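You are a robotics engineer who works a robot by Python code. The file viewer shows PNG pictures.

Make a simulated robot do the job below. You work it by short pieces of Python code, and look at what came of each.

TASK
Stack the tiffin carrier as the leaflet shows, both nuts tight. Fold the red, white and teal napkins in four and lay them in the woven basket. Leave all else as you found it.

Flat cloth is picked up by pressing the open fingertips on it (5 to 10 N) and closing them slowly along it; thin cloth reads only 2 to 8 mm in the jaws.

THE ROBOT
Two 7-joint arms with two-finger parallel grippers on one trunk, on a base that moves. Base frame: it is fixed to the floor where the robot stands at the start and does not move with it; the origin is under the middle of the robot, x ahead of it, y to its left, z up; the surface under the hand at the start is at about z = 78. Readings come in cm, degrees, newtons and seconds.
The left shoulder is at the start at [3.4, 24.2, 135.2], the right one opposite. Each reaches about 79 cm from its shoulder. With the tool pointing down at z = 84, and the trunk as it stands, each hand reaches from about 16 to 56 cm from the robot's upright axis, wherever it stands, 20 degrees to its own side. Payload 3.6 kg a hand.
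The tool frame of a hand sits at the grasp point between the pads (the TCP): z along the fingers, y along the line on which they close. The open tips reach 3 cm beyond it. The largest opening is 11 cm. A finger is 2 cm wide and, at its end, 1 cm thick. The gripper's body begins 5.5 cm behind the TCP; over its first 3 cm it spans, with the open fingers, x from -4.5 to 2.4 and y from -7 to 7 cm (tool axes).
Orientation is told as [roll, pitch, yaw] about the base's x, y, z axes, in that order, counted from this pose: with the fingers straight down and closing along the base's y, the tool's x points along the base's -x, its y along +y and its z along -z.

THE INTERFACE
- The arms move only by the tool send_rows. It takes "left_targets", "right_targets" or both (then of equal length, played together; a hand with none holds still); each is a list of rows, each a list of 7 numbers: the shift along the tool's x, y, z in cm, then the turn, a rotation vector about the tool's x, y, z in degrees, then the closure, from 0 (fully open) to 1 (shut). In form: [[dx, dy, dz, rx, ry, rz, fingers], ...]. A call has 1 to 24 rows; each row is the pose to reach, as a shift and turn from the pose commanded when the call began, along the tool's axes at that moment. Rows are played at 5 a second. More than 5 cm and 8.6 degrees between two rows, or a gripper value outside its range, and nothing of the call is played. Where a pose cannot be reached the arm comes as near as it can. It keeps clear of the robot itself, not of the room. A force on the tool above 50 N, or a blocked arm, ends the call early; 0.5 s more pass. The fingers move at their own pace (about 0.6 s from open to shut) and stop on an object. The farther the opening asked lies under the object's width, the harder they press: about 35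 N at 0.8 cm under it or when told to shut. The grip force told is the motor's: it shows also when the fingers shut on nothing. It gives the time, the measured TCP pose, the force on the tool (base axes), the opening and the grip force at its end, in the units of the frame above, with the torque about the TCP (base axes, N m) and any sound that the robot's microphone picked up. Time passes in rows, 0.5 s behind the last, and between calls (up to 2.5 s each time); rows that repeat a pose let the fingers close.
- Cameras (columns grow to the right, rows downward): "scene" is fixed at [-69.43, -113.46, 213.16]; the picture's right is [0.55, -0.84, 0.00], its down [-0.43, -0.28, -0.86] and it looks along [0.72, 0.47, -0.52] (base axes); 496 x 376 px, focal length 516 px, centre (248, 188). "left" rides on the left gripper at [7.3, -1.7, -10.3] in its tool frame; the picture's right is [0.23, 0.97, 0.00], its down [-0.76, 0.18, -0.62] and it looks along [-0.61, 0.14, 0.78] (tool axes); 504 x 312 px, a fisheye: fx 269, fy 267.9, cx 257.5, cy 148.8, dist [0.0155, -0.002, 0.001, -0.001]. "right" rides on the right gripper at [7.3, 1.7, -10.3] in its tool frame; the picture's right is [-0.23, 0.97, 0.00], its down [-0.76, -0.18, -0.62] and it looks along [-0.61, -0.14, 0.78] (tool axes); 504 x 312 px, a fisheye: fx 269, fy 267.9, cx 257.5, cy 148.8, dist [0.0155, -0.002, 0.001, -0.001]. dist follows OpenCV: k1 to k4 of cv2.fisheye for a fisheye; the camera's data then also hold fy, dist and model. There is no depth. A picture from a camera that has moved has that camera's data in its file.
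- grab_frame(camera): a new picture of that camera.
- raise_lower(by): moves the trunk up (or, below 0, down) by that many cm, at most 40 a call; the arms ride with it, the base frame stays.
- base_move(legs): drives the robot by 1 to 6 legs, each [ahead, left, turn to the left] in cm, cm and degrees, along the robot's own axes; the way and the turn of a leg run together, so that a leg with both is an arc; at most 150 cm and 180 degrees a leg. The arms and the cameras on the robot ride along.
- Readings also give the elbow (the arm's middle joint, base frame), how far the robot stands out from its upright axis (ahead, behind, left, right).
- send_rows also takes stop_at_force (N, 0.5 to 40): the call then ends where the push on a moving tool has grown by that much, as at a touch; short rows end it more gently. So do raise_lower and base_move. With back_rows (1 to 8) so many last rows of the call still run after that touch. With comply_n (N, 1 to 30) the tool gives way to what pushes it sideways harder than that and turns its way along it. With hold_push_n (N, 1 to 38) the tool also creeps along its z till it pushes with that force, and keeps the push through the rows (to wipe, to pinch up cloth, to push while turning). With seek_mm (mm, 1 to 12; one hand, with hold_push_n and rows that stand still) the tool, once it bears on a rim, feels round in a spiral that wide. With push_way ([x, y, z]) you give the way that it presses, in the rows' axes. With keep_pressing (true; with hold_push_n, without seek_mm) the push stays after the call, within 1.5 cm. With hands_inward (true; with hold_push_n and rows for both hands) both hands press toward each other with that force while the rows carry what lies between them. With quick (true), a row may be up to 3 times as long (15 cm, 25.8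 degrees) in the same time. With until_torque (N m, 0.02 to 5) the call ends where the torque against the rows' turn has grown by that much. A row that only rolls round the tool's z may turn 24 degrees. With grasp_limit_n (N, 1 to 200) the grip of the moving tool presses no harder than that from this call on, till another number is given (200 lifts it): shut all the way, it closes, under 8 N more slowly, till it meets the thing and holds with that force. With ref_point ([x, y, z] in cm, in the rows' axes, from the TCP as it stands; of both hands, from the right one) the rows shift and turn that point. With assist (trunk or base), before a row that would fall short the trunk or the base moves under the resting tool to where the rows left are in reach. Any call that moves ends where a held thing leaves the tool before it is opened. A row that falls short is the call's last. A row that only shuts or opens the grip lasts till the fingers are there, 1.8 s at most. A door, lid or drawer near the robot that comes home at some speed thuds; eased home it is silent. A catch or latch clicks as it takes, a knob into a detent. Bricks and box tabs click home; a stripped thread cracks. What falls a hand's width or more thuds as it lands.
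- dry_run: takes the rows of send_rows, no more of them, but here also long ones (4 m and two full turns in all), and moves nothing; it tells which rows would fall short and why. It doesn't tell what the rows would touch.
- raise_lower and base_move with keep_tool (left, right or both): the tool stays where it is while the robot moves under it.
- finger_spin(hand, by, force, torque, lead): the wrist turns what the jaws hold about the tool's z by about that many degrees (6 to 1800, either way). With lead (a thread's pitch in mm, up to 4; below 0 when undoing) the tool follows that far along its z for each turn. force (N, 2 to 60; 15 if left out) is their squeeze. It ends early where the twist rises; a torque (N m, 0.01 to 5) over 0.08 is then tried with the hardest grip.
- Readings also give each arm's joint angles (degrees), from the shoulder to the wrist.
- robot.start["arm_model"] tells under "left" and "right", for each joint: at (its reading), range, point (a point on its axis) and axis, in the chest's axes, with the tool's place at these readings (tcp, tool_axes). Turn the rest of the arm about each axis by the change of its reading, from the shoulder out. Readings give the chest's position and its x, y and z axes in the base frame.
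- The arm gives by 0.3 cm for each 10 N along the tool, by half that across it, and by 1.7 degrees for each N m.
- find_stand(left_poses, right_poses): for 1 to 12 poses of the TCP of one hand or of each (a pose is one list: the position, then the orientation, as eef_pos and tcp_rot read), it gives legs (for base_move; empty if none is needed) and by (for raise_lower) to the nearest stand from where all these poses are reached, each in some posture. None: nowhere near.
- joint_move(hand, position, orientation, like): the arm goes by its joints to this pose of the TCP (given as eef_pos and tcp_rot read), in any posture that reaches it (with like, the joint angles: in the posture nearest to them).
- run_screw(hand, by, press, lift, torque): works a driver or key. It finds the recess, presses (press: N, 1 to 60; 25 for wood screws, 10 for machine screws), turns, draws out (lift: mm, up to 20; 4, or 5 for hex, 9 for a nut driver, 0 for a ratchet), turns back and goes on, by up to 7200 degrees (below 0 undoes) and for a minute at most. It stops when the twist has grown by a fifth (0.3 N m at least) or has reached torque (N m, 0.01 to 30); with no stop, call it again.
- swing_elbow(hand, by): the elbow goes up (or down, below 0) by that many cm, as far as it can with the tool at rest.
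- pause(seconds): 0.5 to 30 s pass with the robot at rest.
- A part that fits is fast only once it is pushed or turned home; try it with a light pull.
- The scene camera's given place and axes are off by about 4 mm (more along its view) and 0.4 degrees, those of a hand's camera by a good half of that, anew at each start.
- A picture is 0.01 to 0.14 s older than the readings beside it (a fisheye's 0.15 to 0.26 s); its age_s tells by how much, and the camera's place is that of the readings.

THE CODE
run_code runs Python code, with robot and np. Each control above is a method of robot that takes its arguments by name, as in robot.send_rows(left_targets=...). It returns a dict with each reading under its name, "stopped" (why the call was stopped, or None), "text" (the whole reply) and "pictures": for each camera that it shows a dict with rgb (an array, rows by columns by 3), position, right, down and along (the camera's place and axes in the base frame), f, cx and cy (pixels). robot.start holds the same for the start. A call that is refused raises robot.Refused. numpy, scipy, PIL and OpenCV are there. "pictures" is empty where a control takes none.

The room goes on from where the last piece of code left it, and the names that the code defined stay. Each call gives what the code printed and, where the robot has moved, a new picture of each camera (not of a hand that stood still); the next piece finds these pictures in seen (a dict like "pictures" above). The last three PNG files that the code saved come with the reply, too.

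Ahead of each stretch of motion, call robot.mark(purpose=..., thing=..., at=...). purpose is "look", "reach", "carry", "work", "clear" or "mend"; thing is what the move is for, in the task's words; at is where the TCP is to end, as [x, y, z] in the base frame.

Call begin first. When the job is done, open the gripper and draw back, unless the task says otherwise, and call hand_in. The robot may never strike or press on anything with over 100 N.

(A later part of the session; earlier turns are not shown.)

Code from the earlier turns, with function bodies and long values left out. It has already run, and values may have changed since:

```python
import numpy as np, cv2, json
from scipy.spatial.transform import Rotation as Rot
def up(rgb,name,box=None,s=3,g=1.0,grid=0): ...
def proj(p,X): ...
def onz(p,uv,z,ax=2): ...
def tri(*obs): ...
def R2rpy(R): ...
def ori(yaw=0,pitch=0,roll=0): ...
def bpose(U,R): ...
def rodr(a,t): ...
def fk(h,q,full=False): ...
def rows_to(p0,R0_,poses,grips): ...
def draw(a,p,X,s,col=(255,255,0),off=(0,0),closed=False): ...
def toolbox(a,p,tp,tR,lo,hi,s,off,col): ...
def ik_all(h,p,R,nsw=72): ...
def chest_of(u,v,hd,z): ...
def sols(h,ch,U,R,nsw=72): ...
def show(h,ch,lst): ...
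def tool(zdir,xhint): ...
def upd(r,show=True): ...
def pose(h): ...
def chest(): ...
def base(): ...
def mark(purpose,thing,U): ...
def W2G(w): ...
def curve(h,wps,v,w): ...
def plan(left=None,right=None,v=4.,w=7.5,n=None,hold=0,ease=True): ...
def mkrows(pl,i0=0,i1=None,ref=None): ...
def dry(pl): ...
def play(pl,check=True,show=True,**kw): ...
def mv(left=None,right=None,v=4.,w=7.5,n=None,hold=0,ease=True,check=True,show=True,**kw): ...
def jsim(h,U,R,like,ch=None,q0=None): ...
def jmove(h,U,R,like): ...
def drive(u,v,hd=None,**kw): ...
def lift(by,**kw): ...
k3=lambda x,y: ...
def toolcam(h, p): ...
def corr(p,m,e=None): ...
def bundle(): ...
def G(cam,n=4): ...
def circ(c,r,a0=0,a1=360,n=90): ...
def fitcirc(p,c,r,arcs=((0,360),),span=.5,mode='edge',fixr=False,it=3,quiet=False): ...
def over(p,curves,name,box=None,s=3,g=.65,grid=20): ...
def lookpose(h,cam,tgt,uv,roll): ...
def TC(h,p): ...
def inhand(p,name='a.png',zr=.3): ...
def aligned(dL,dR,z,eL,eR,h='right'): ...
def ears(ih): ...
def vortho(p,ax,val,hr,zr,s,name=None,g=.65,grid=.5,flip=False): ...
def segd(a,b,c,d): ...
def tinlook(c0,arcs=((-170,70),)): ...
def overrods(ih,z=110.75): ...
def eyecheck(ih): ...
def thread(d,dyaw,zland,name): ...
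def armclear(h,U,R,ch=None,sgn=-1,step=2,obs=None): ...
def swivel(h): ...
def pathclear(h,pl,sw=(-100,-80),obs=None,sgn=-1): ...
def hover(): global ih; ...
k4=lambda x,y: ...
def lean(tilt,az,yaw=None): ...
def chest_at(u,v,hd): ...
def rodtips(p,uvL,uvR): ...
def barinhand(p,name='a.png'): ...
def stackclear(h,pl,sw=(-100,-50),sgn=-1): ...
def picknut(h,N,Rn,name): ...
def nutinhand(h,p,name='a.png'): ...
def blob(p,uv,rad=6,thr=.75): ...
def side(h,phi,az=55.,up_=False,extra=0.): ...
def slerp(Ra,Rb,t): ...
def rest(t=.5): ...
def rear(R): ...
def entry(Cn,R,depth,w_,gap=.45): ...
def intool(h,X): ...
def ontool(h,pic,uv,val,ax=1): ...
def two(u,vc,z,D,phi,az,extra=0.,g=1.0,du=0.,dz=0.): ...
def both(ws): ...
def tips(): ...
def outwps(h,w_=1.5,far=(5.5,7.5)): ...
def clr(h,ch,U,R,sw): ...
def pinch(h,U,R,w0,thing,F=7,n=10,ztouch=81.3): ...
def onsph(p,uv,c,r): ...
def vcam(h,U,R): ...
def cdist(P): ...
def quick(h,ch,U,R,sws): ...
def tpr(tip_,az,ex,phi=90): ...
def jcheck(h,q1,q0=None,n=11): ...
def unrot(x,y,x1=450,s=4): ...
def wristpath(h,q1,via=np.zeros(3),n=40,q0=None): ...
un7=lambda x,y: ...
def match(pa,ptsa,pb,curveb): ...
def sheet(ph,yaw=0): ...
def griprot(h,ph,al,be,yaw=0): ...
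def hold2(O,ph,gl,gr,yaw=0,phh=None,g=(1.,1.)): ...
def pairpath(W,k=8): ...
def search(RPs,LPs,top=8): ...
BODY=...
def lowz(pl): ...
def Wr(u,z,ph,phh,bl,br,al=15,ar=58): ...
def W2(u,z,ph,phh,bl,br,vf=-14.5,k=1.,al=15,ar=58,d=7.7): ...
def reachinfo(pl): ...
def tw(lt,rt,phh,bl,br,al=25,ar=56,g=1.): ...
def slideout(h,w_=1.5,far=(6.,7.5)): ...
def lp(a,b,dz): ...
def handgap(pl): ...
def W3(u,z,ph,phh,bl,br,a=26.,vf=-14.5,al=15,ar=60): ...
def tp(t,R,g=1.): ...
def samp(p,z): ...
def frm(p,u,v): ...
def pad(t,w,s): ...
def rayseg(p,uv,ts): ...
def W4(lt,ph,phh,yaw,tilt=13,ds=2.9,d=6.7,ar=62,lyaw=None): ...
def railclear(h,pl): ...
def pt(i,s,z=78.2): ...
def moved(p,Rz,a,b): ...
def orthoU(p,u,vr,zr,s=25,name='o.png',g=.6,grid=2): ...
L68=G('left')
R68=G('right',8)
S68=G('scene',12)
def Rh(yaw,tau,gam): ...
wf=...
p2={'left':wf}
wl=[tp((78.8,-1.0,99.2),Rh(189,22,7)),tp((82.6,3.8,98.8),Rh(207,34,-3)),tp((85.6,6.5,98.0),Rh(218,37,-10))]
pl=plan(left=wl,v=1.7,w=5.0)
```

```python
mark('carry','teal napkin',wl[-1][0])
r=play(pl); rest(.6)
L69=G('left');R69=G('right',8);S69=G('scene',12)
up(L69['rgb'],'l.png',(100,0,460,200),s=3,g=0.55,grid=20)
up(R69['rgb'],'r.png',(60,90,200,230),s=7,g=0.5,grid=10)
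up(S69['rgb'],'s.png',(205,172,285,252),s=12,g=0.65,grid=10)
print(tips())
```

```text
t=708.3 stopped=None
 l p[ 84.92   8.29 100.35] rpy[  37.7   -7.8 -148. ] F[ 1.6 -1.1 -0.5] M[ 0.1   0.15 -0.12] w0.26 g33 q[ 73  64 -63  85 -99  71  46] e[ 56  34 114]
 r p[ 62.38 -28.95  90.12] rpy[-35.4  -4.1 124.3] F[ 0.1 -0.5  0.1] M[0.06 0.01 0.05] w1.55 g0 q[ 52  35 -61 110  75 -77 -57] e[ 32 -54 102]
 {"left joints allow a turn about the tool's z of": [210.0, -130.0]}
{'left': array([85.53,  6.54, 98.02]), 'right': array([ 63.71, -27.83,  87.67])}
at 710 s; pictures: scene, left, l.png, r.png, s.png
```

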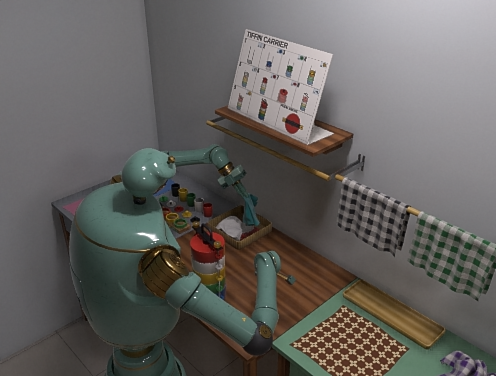

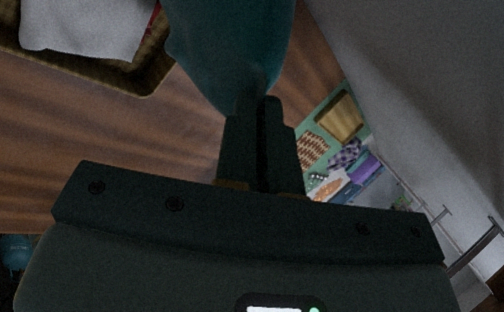

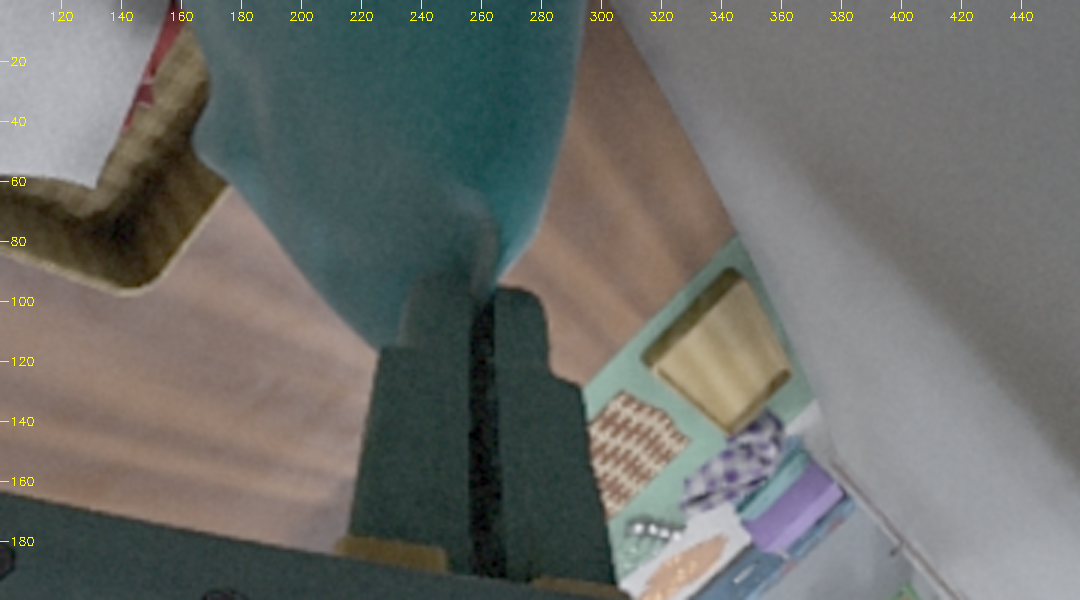

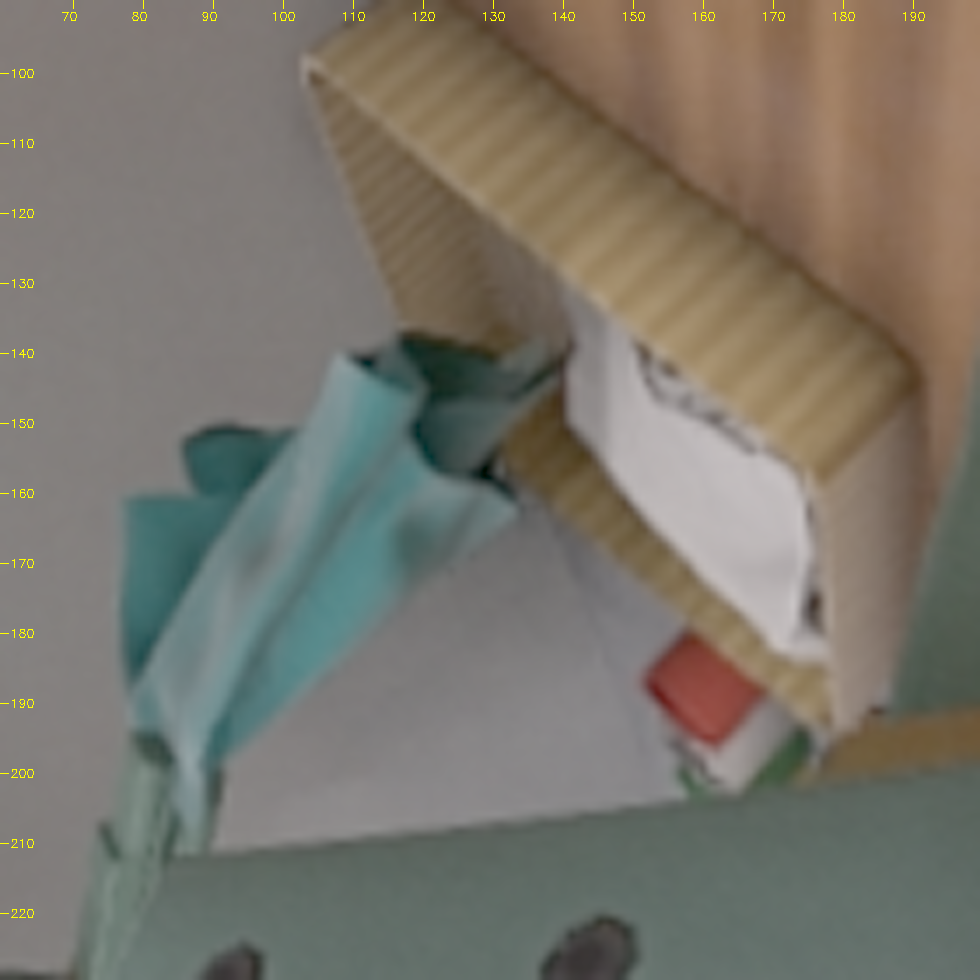

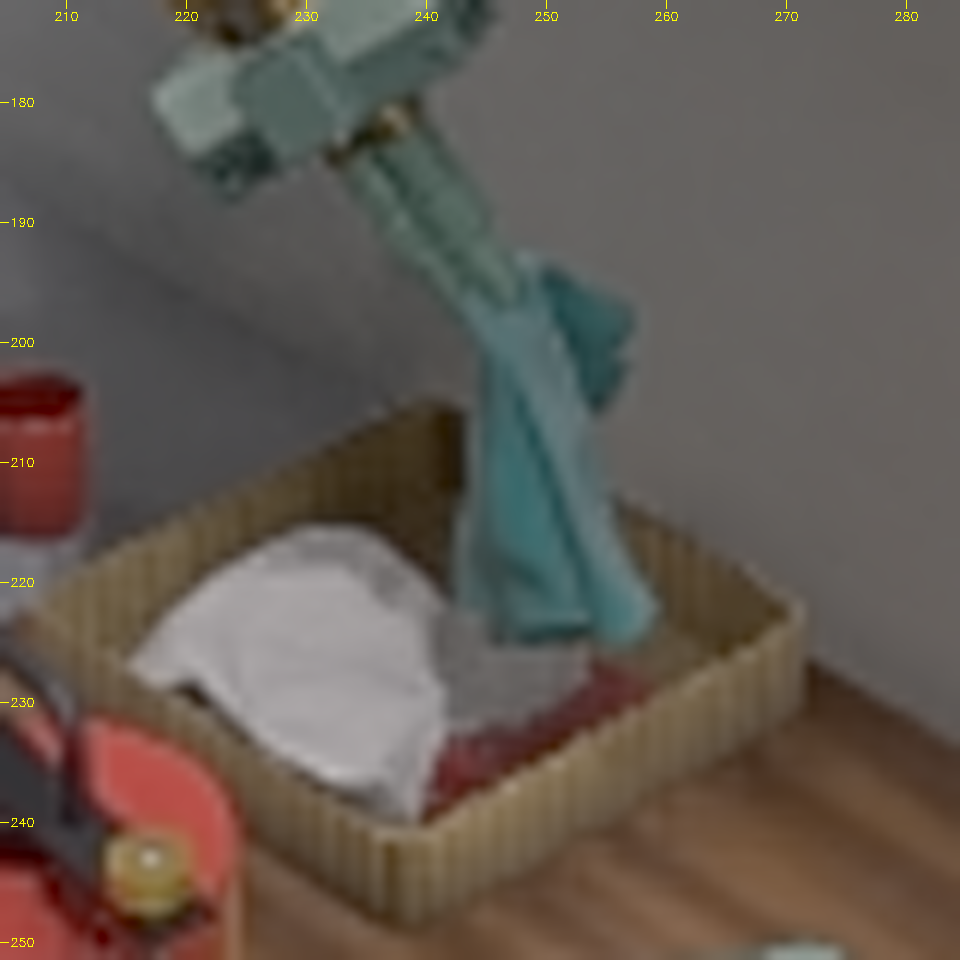

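```python
up(R69['rgb'],'r.png',(75,125,150,185),s=14,g=0.45,grid=5)
up(S69['rgb'],'s.png',(236,188,266,230),s=24,g=0.55,grid=5)
for n,a,b in [('topfold',(108,140),(259,222.5)),('topfold2',(118,146),(255,225)),('lowfold',(133,162),(246,225)),('low2',(122,157),(253,223)),('spine',(78,161),(257.5,198)),('inner',(87,153),(255,205))]:
    print(n,tri((R69,a),(S69,b)))
for uv in [(140,142),(137,138),(117,137)]:
    P=rayseg(R69,uv,[46,48,50,52,54]); print(uv,np.round(P,1).tolist(),np.round([proj(S69,x) for x in P],1).tolist())
```

```text
topfold (array([84.79, -1.6 , 88.98]), [[0.2, 0.1], [0.1, -0.0]])
topfold2 (array([82.84, -1.23, 88.5 ]), [[0.4, 0.2], [0.1, -0.1]])
lowfold (array([80.32,  1.65, 88.24]), [[0.0, 0.0], [0.0, -0.0]])
low2 (array([81.66, -0.66, 89.48]), [[-2.4, -0.8], [-0.8, 0.6]])
spine (array([91.35,  6.24, 94.58]), [[-0.7, -0.4], [-0.3, 0.1]])
inner (array([90.12,  5.66, 92.1 ]), [[2.1, 1.2], [1.0, -0.4]])
(140, 142) [[81.2, -0.1, 85.3], [82.1, 1.6, 84.8], [83.0, 3.4, 84.3], [83.9, 5.1, 83.7], [84.8, 6.8, 83.2]] [[250.4, 231.6], [249.2, 230.0], [247.9, 228.4], [246.7, 226.8], [245.4, 225.3]]
(137, 138) [[82.0, -0.5, 85.2], [82.9, 1.2, 84.7], [83.8, 2.9, 84.2], [84.8, 4.6, 83.7], [85.7, 6.3, 83.2]] [[252.4, 231.5], [251.1, 229.8], [250.0, 228.2], [248.8, 226.7], [247.6, 225.1]]
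(117, 137) [[84.3, -1.2, 87.5], [85.3, 0.4, 87.1], [86.4, 2.1, 86.7], [87.4, 3.8, 86.3], [88.4, 5.4, 85.9]] [[257.6, 225.4], [256.6, 223.6], [255.5, 221.8], [254.5, 220.0], [253.6, 218.2]]
at 710 s; pictures: r.png, s.png
```

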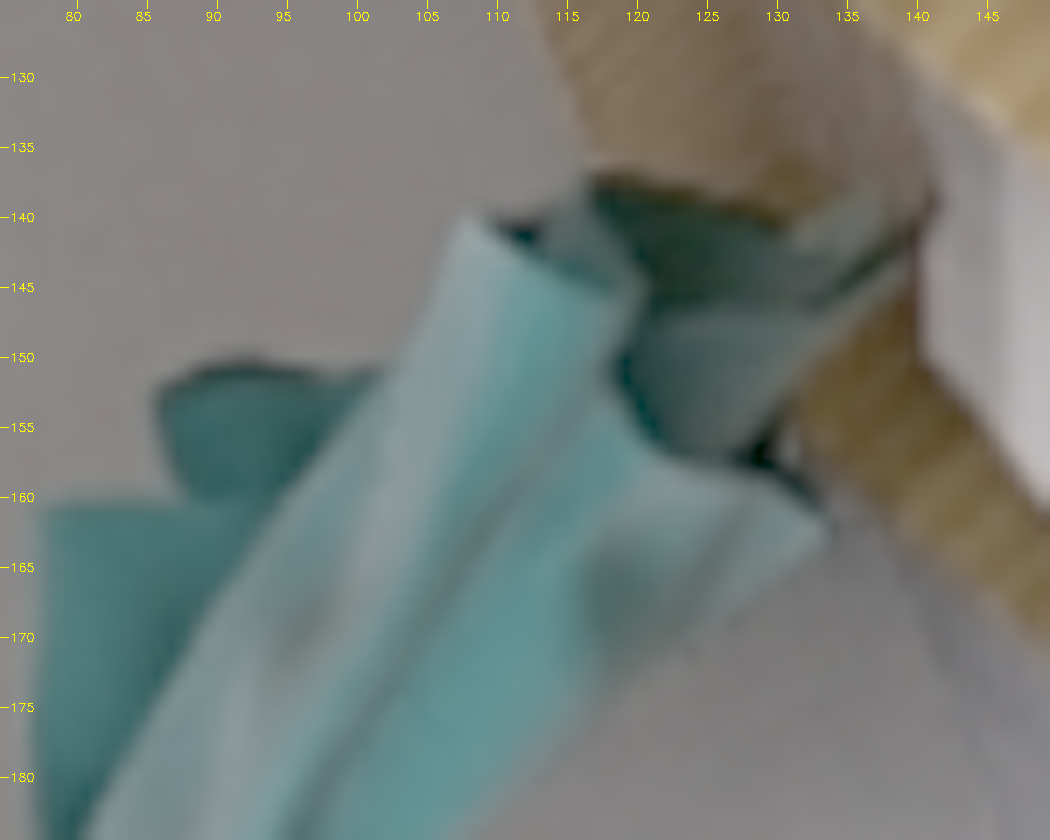

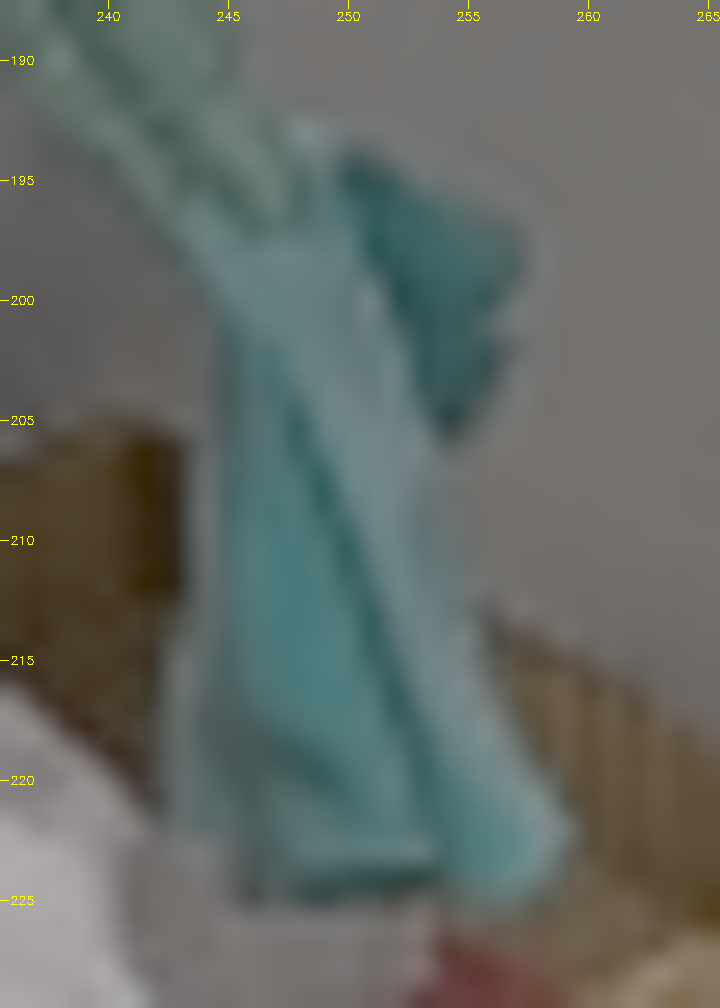

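```python
wa=[tp((88.3,3.9,97.6),Rh(219,38,-3)),tp((89.3,3.3,95.9),Rh(219,38,1)),tp((88.7,6.2,94.3),Rh(218,40,2)),tp((86.9,9.4,93.3),Rh(216,43,3)),tp((84.2,12.4,90.7),Rh(214,45,4))]
wb=[tp((82.1,14.8,87.0),Rh(211,44,5)),tp((80.9,16.0,83.6),Rh(209,40,6))]
pl=plan(left=wa,v=1.2,w=4.0); print(len(pl['left']),dry(pl)); railclear('left',pl)
p2={'left':wb}; lowz(p2); show('left',chest(),[('F%d'%i,w[0],w[1]) for i,w in enumerate(wa+wb)])
print(onz(L68,[(22,85),(25,135),(22,42)],81).round(1))
U,R,g=wb[-1]; Bp=U+BODY@R.T; print(Bp[np.argsort(Bp[:,2])[:8]].round(1))
```

```text
17 every row is in reach
  left rail [3.4, 3.0, 2.8, 2.6, 2.4, 2.6, 2.8, 3.2, 3.6, 4.1, 4.7, 5.4, 6.0, 6.6, 7.3, 7.9, 8.2]
  left lowest body z [88.1, 85.4]
F0        | n55 m 58 q[  48   38  -13   86   93 -102  -80] e[ 56  25 103] | n59 m 58 q[  85   61  -81   86 -101   59   60] e[ 57  32 117]
F1        | n57 m 58 q[ 47  37 -14  86  85 -97 -81] e[ 56  24 102] | n58 m 57 q[  89   60  -90   86 -104   52   68] e[ 58  32 117]
F2        | n55 m 57 q[ 40  35  -5  87  84 -97 -87] e[ 54  25 100] | n58 m 57 q[  76   64  -76   87 -106   52   63] e[ 56  34 115]
F3        | n59 m 53 q[  33   31    9   91   85 -103  -95] e[51 24 97] | n59 m 53 q[  50   66  -46   91 -110   55   54] e[ 52  36 111]
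F4        | n62 m 49 q[  25   27   19   95   86 -104 -103] e[48 24 95] | n61 m 49 q[  26   65  -22   95 -111   56   46] e[ 48  37 107]
F5        | n63 m 50 q[  18   29   21   94   88  -99 -111] e[45 26 94] | n62 m 50 q[  13   60   -9   94 -112   59   35] e[ 46  37 104]
F6        | n60 m 52 q[  14   31   18   92   87  -95 -115] e[44 27 94] | n59 m 52 q[  13   62  -14   92 -112   56   33] e[ 45  38 105]
[[76.5 28.1 81. ]
 [68.5 29.9 81. ]
 [83.  26.9 81. ]]
[[72.9 23.7 85.4]
 [76.9 26.3 85.8]
 [73.  19.1 89.1]
 [70.7 26.5 89.6]
 [75.5 19.  89.9]
 [74.7 29.1 90. ]
 [79.5 21.6 90.3]
 [74.1 17.1 91.1]]
at 710 s; pictures: scene
```

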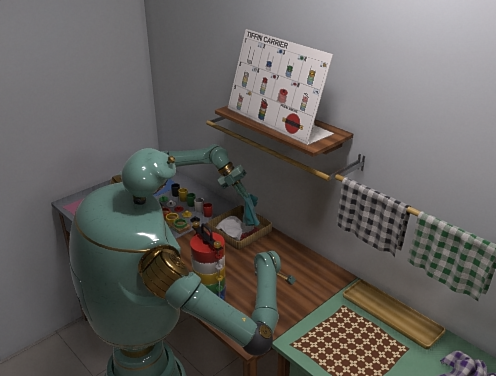

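```python
pl=plan(left=wa[:4],v=1.2,w=4.0); railclear('left',pl)
mark('carry','teal napkin',wb[-1][0])
r=play(pl)
L70=G('left');R70=G('right',8);S70=G('scene',12)
up(L70['rgb'],'l.png',(60,0,420,200),s=3,g=0.5,grid=20)
up(R70['rgb'],'r.png',(70,90,200,215),s=7,g=0.45,grid=10)
up(S70['rgb'],'s.png',(205,182,285,252),s=13,g=0.55,grid=10)
print(tips())
```

```text
left rail [3.4, 3.0, 2.7, 2.5, 2.4, 2.6, 3.0, 3.4, 3.8, 4.4, 5.1, 5.4]
t=712.3 stopped=None
 l p[85.58 10.97 95.49] rpy[  42.8    1.9 -142.2] F[ 1.5 -1.1 -0.6] M[ 0.11  0.11 -0.06] w0.26 g33 q[  61   69  -62   91 -103   50   56] e[ 53  36 113]
 r p[ 62.37 -28.95  90.12] rpy[-35.4  -4.2 124.3] F[ 0.2 -0.5  0.2] M[0.05 0.03 0.05] w1.55 g0 q[ 52  35 -61 110  75 -77 -57] e[ 32 -54 102]
 {"left joints allow a turn about the tool's z of": [230.0, -120.0]}
{'left': array([86.88,  9.41, 93.29]), 'right': array([ 63.7 , -27.83,  87.68])}
at 713 s; pictures: scene, left, l.png, r.png, s.png
```

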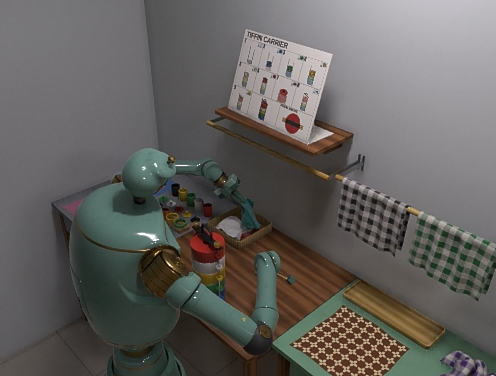

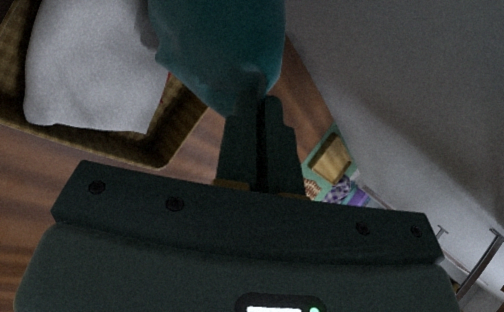

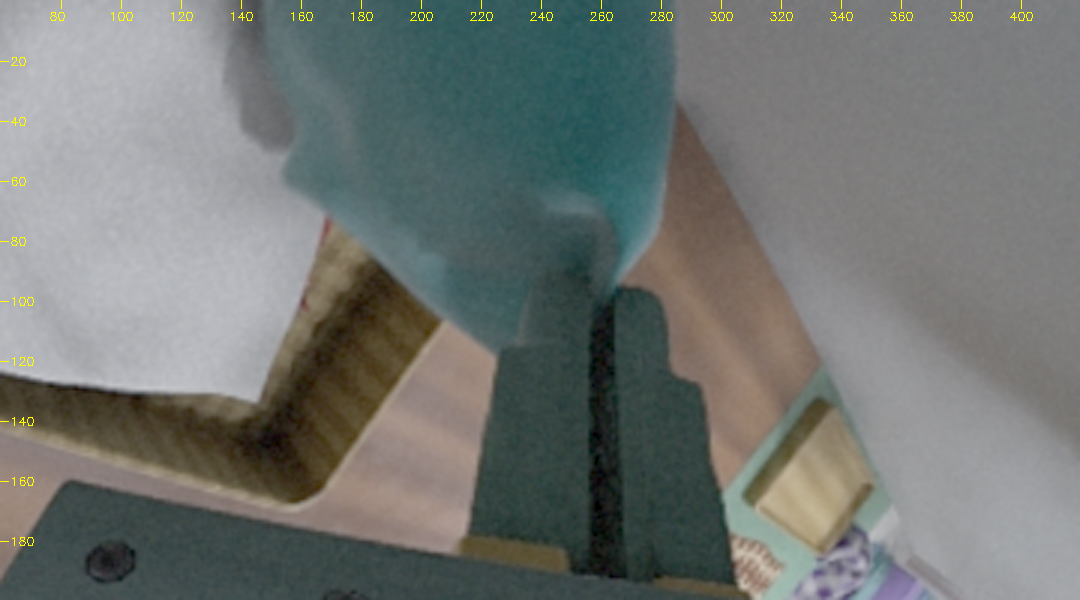

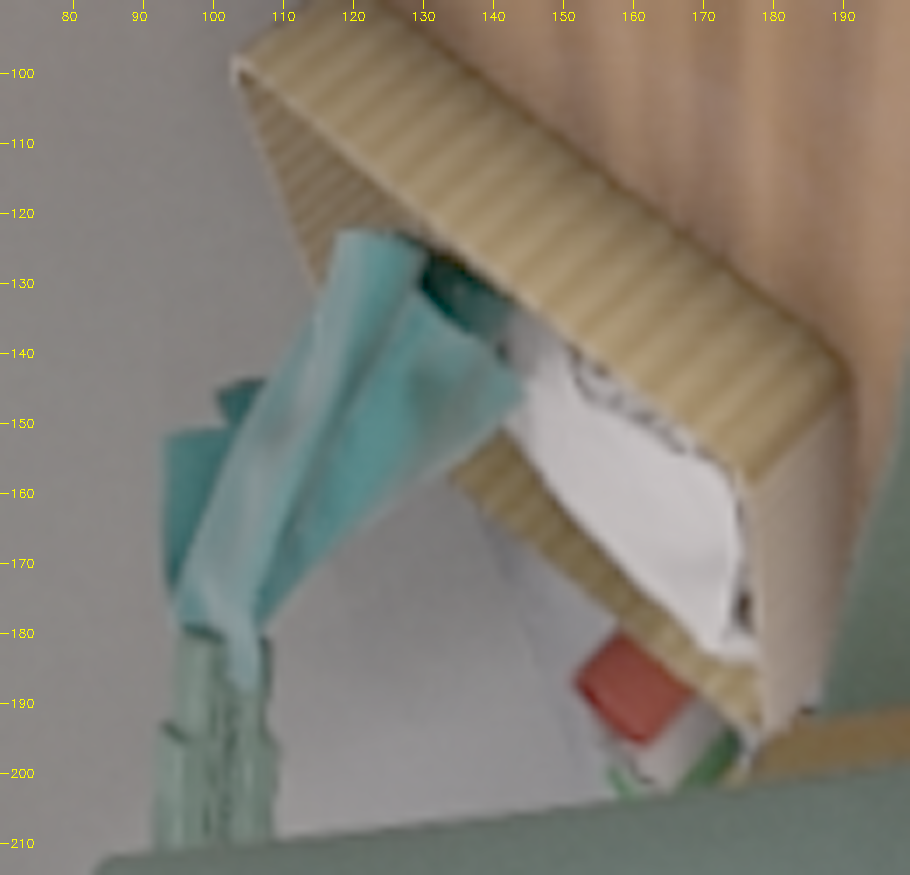

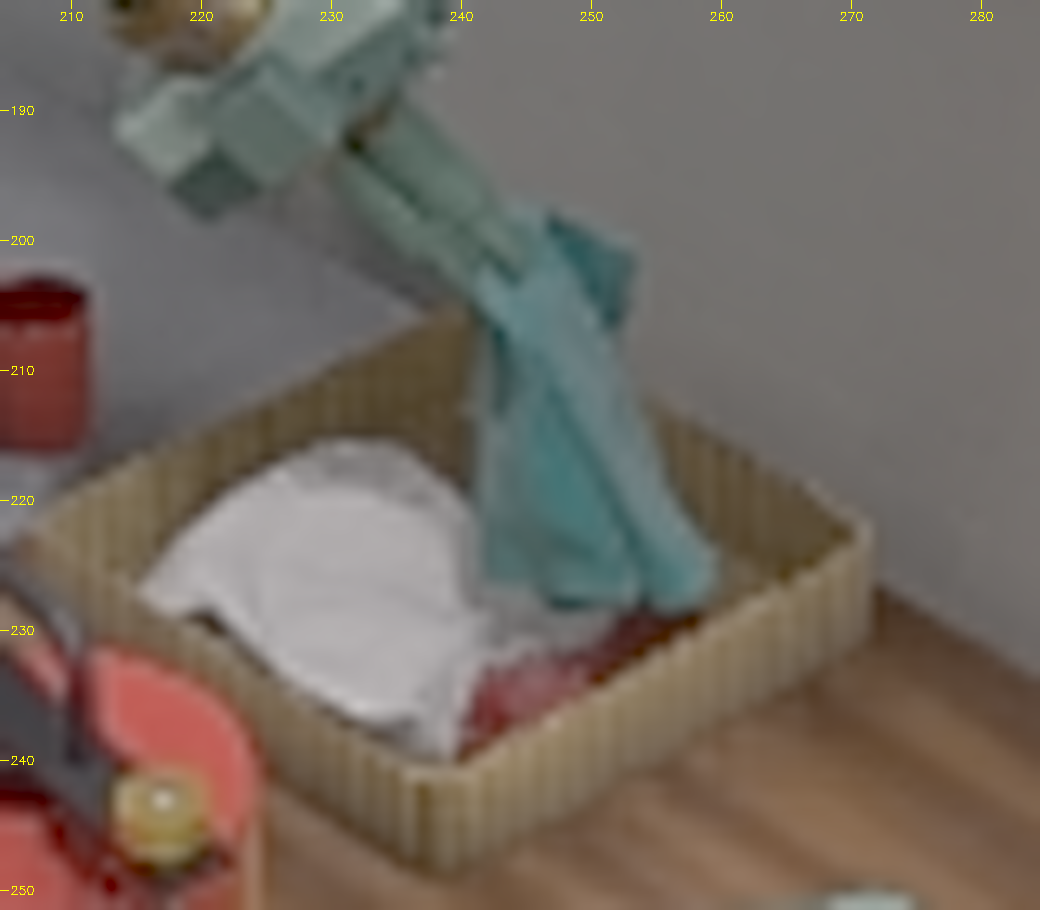

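```python
P0s=np.array([[85.53,6.54,98.02],[84.79,-1.6,88.98],[82.84,-1.23,88.5],[80.32,1.65,88.24],[91.35,6.24,94.58]])
P1s=[tips()['left']]
for n,a,b in [('topfold',(118,123),(259.7,225.5)),('topfold2',(129,126),(255.5,228.5)),('lowfold',(144,146),(246.5,228.5)),('spine',(93,152),(253.5,201.5))]:
    t_=tri((R70,a),(S70,b)); print(n,t_); P1s.append(t_[0])
P1s=np.array(P1s); a_=P0s-P0s[0]; b_=P1s-P1s[0]
Rk=Rot.align_vectors(b_[1:],a_[1:])[0]; print(np.degrees(Rk.as_rotvec()).round(1),(Rk.apply(a_)-b_).round(1))
for c in [(84.8,6.8,83.2),(86,9,82.5)]: print((P1s[0]+Rk.apply(np.array(c)-P0s[0])).round(1))
print(onz(S70,[(242,226),(242,222),(245,226.5)],80.3).round(1), onz(L70,[(148,10),(155,58)],82).round(1))
up(L70['rgb'],'l.png',(110,0,300,125),s=6,g=0.45,grid=10)
up(S70['rgb'],'s.png',(234,192,266,234),s=24,g=0.5,grid=5)
```

```text
topfold (array([87.42,  0.57, 85.05]), [[0.2, 0.1], [0.1, -0.0]])
topfold2 (array([85.87,  1.47, 83.83]), [[0.6, 0.2], [0.2, -0.1]])
lowfold (array([82.16,  3.53, 84.38]), [[-1.1, -0.3], [-0.4, 0.3]])
spine (array([92.48,  9.66, 90.77]), [[-0.1, -0.1], [-0.1, 0.0]])
[-3.1 -2.   6.5] [[ 0.   0.   0. ]
 [-0.   0.2 -0.3]
 [-0.4 -0.6  0.3]
 [ 0.5 -0.1 -0.7]
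 [ 0.3 -0.1 -0.7]]
[86.7  8.8 78.5]
[87.7 11.1 77.7]
[[86.2 10.5 80.3]
 [88.3 12.7 80.3]
 [86.9  9.3 80.3]] [[88.5 12.8 82. ]
 [85.7  9.6 82. ]]
at 713 s; pictures: l.png, s.png
```

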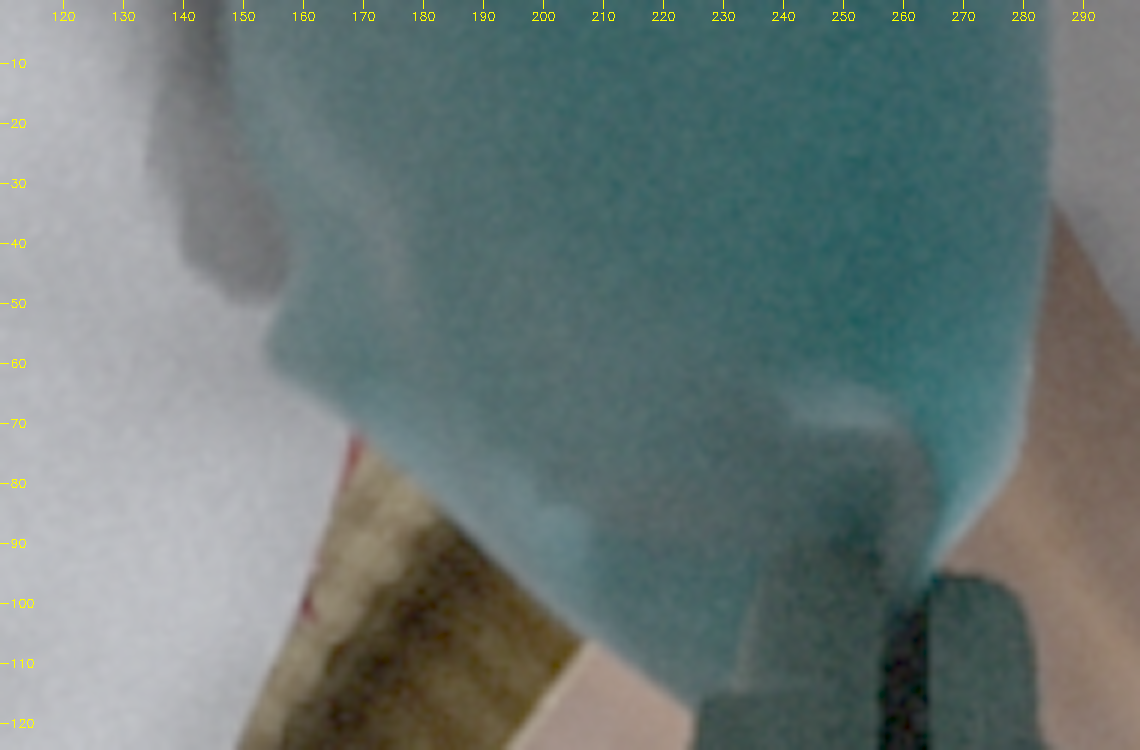

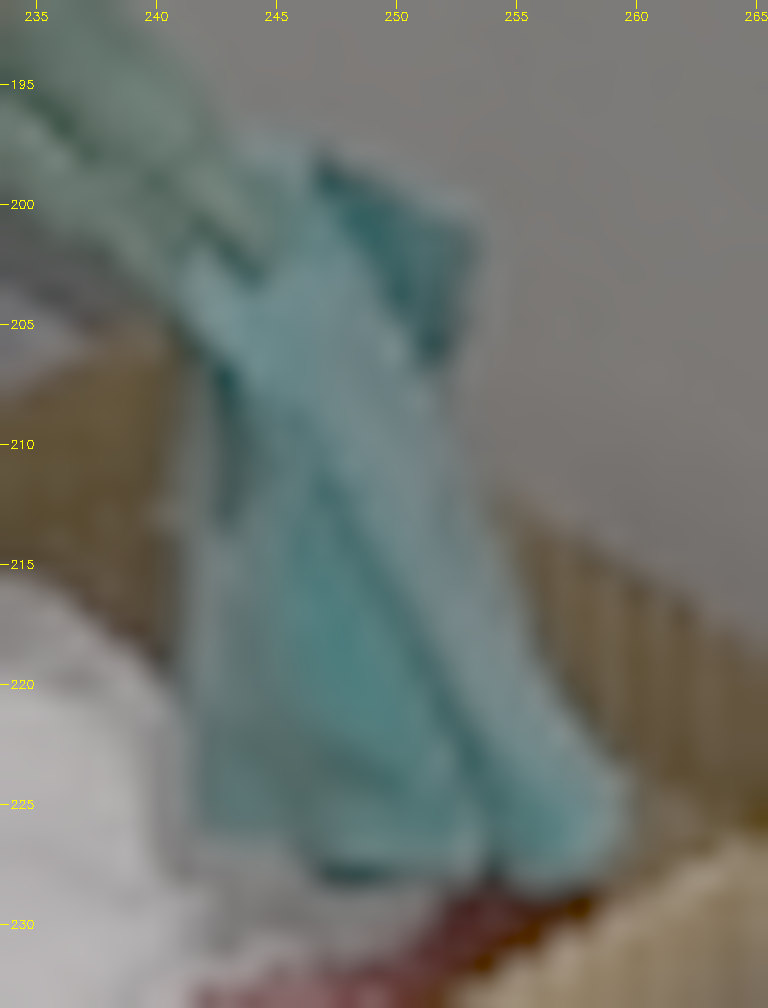

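```python
wb=[tp((85.5,11.0,90.4),Rh(214,51,4)),tp((83.3,13.4,87.4),Rh(212,53,5))]
pl=plan(left=wb,v=1.1,w=3.5); print(len(pl['left']),dry(pl)); lowz(pl)
mark('carry','teal napkin',wb[-1][0])
r=play(pl)
L71=G('left');R71=G('right',8);S71=G('scene',12)
up(L71['rgb'],'l.png',(60,0,420,200),s=3,g=0.5,grid=20)
up(R71['rgb'],'r.png',(90,90,200,205),s=8,g=0.45,grid=10)
up(S71['rgb'],'s.png',(205,187,280,252),s=14,g=0.55,grid=10)
print(tips())
```

```text
9 every row is in reach
  left lowest body z [93.9, 92.7, 91.5, 90.4, 89.5, 88.6, 87.8, 87.1, 86.8]
t=715.0 stopped=None
 l p[81.9  15.27 89.19] rpy[  53.1    3.1 -144. ] F[ 1.5 -1.5 -0.6] M[ 0.1   0.06 -0.04] w0.26 g33 q[ 36  75 -52  91 -68  26  27] e[ 49  39 112]
 r p[ 62.37 -28.95  90.12] rpy[-35.4  -4.1 124.3] F[ 0.2 -0.3  0.2] M[0.04 0.04 0.04] w1.55 g0 q[ 52  35 -61 110  75 -77 -57] e[ 32 -54 102]
 {"left joints allow a turn about the tool's z of": [200.0, -210.0]}
{'left': array([83.39, 13.38, 87.39]), 'right': array([ 63.71, -27.83,  87.68])}
at 715 s; pictures: scene, left, l.png, r.png, s.png
```

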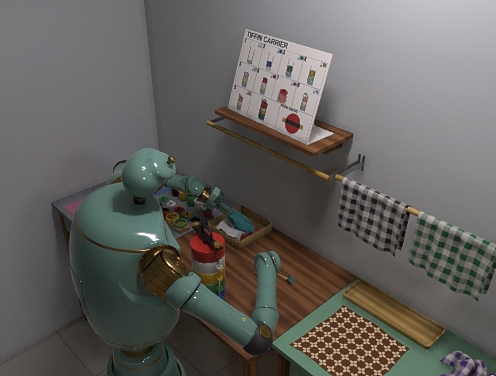

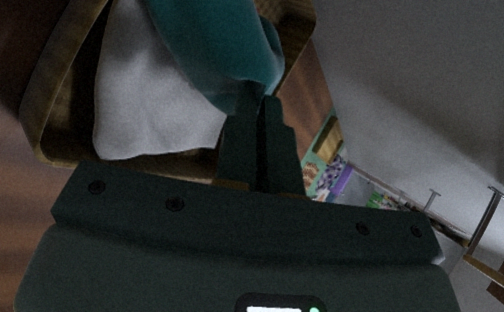

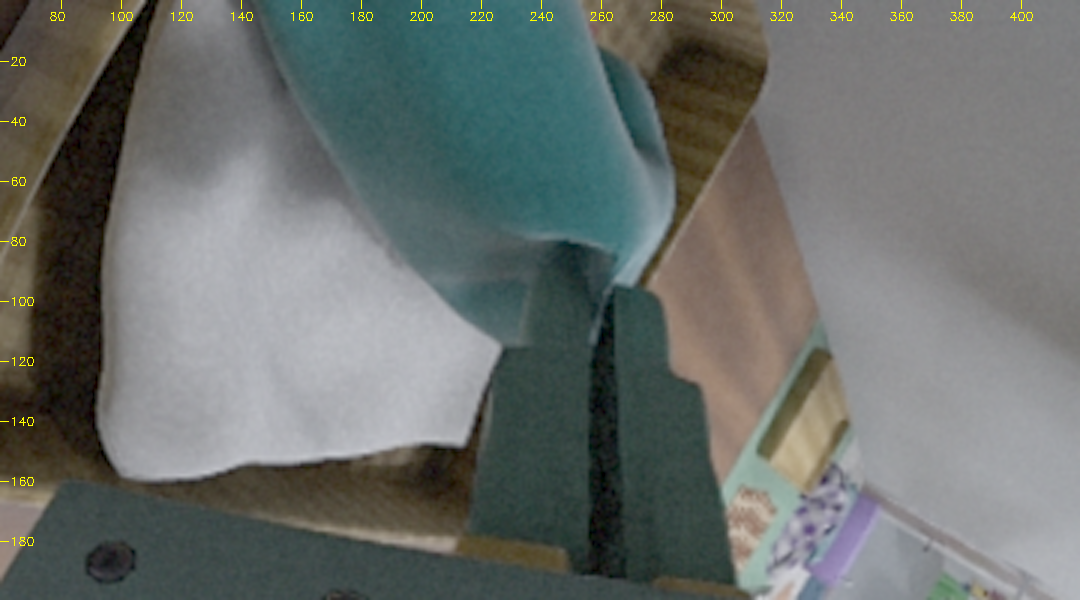

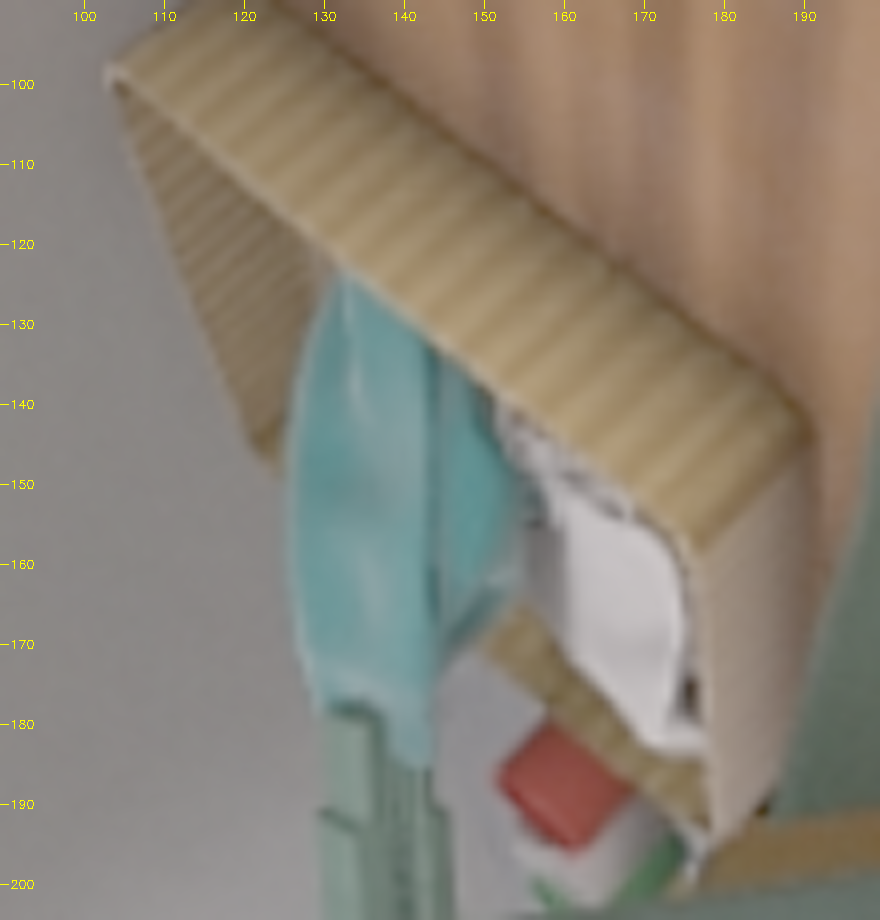

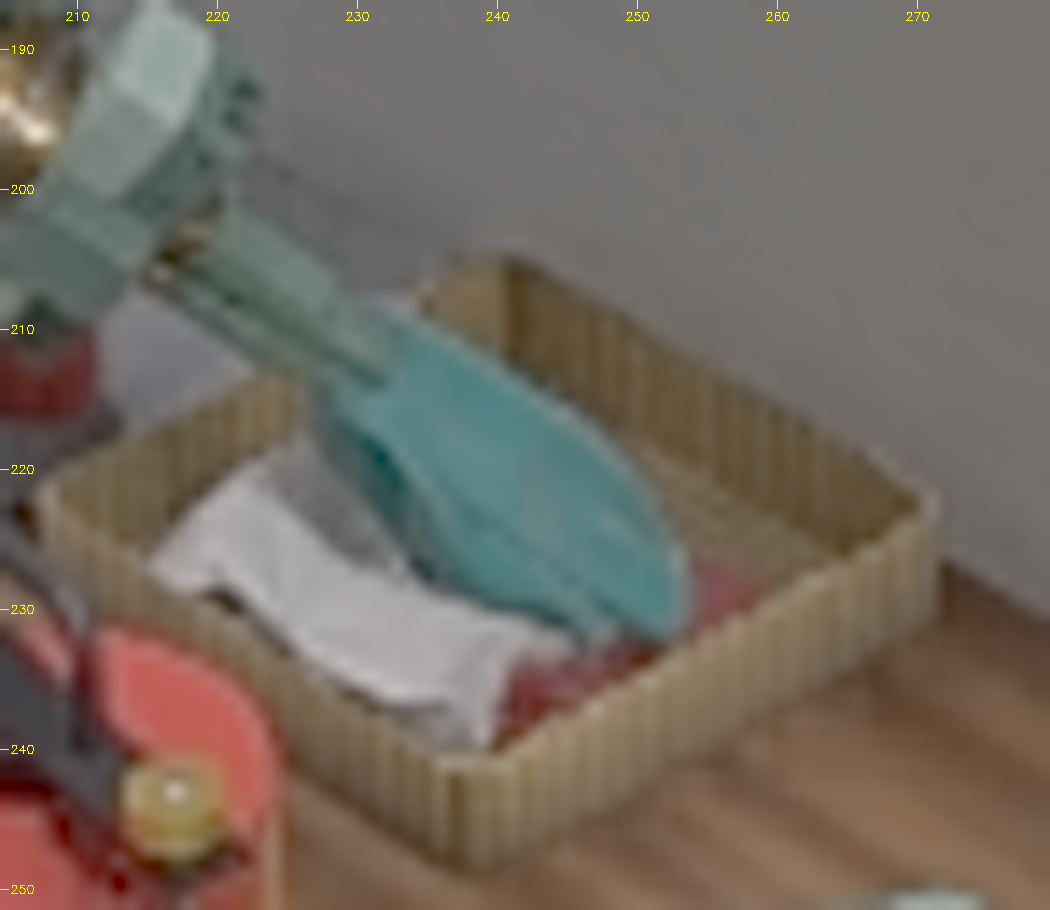

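```python
wl=[tp((84.2,11.3,91.5),Rh(208,40,6)),tp((84.4,9,95.2),Rh(202,20,7)),tp((84.3,7.5,96.5),Rh(197,0,7))]
pl=plan(left=wl,v=1.6,w=5.5); print(len(pl['left']),dry(pl)); railclear('left',pl)
```

```text
12 every row is in reach
  left rail [9.2, 8.4, 7.7, 7.0, 6.3, 5.7, 5.0, 4.5, 3.5, 2.7, 2.3, 2.3]
at 715 s; pictures: scene
```

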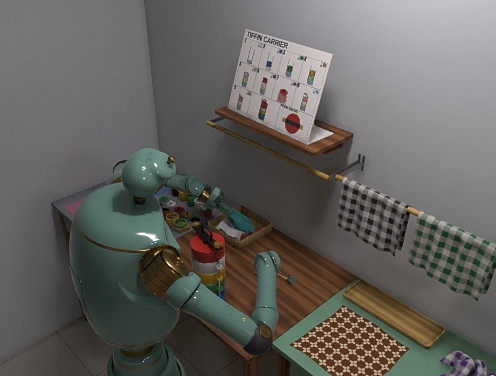

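```python
mark('mend','teal napkin',wl[-1][0])
r=play(pl); rest(.6)
L72=G('left');R72=G('right',8);S72=G('scene',12)
up(L72['rgb'],'l.png',(100,0,420,170),s=3,g=0.5,grid=20)
up(R72['rgb'],'r.png',(70,100,190,215),s=8,g=0.45,grid=10)
up(S72['rgb'],'s.png',(215,182,280,245),s=15,g=0.55,grid=10)
print(tips())
```

```text
t=718.0 stopped=None
 l p[83.98  7.45 99.55] rpy[   0.     6.8 -162.9] F[ 0.3 -0.4 -0.2] M[0.03 0.06 0.  ] w0.25 g34 q[  92   50  -84   82 -135  108   33] e[ 61  27 118]
 r p[ 62.39 -28.96  90.11] rpy[-35.4  -4.2 124.3] F[ 0.4 -0.4  0.3] M[0.04 0.06 0.05] w1.55 g0 q[ 52  35 -61 110  75 -77 -57] e[ 32 -54 102]
 {"left joints allow a turn about the tool's z of": [210.0, -150.0]}
{'left': array([84.23,  7.53, 96.49]), 'right': array([ 63.71, -27.84,  87.67])}
at 719 s; pictures: scene, left, l.png, r.png, s.png
```

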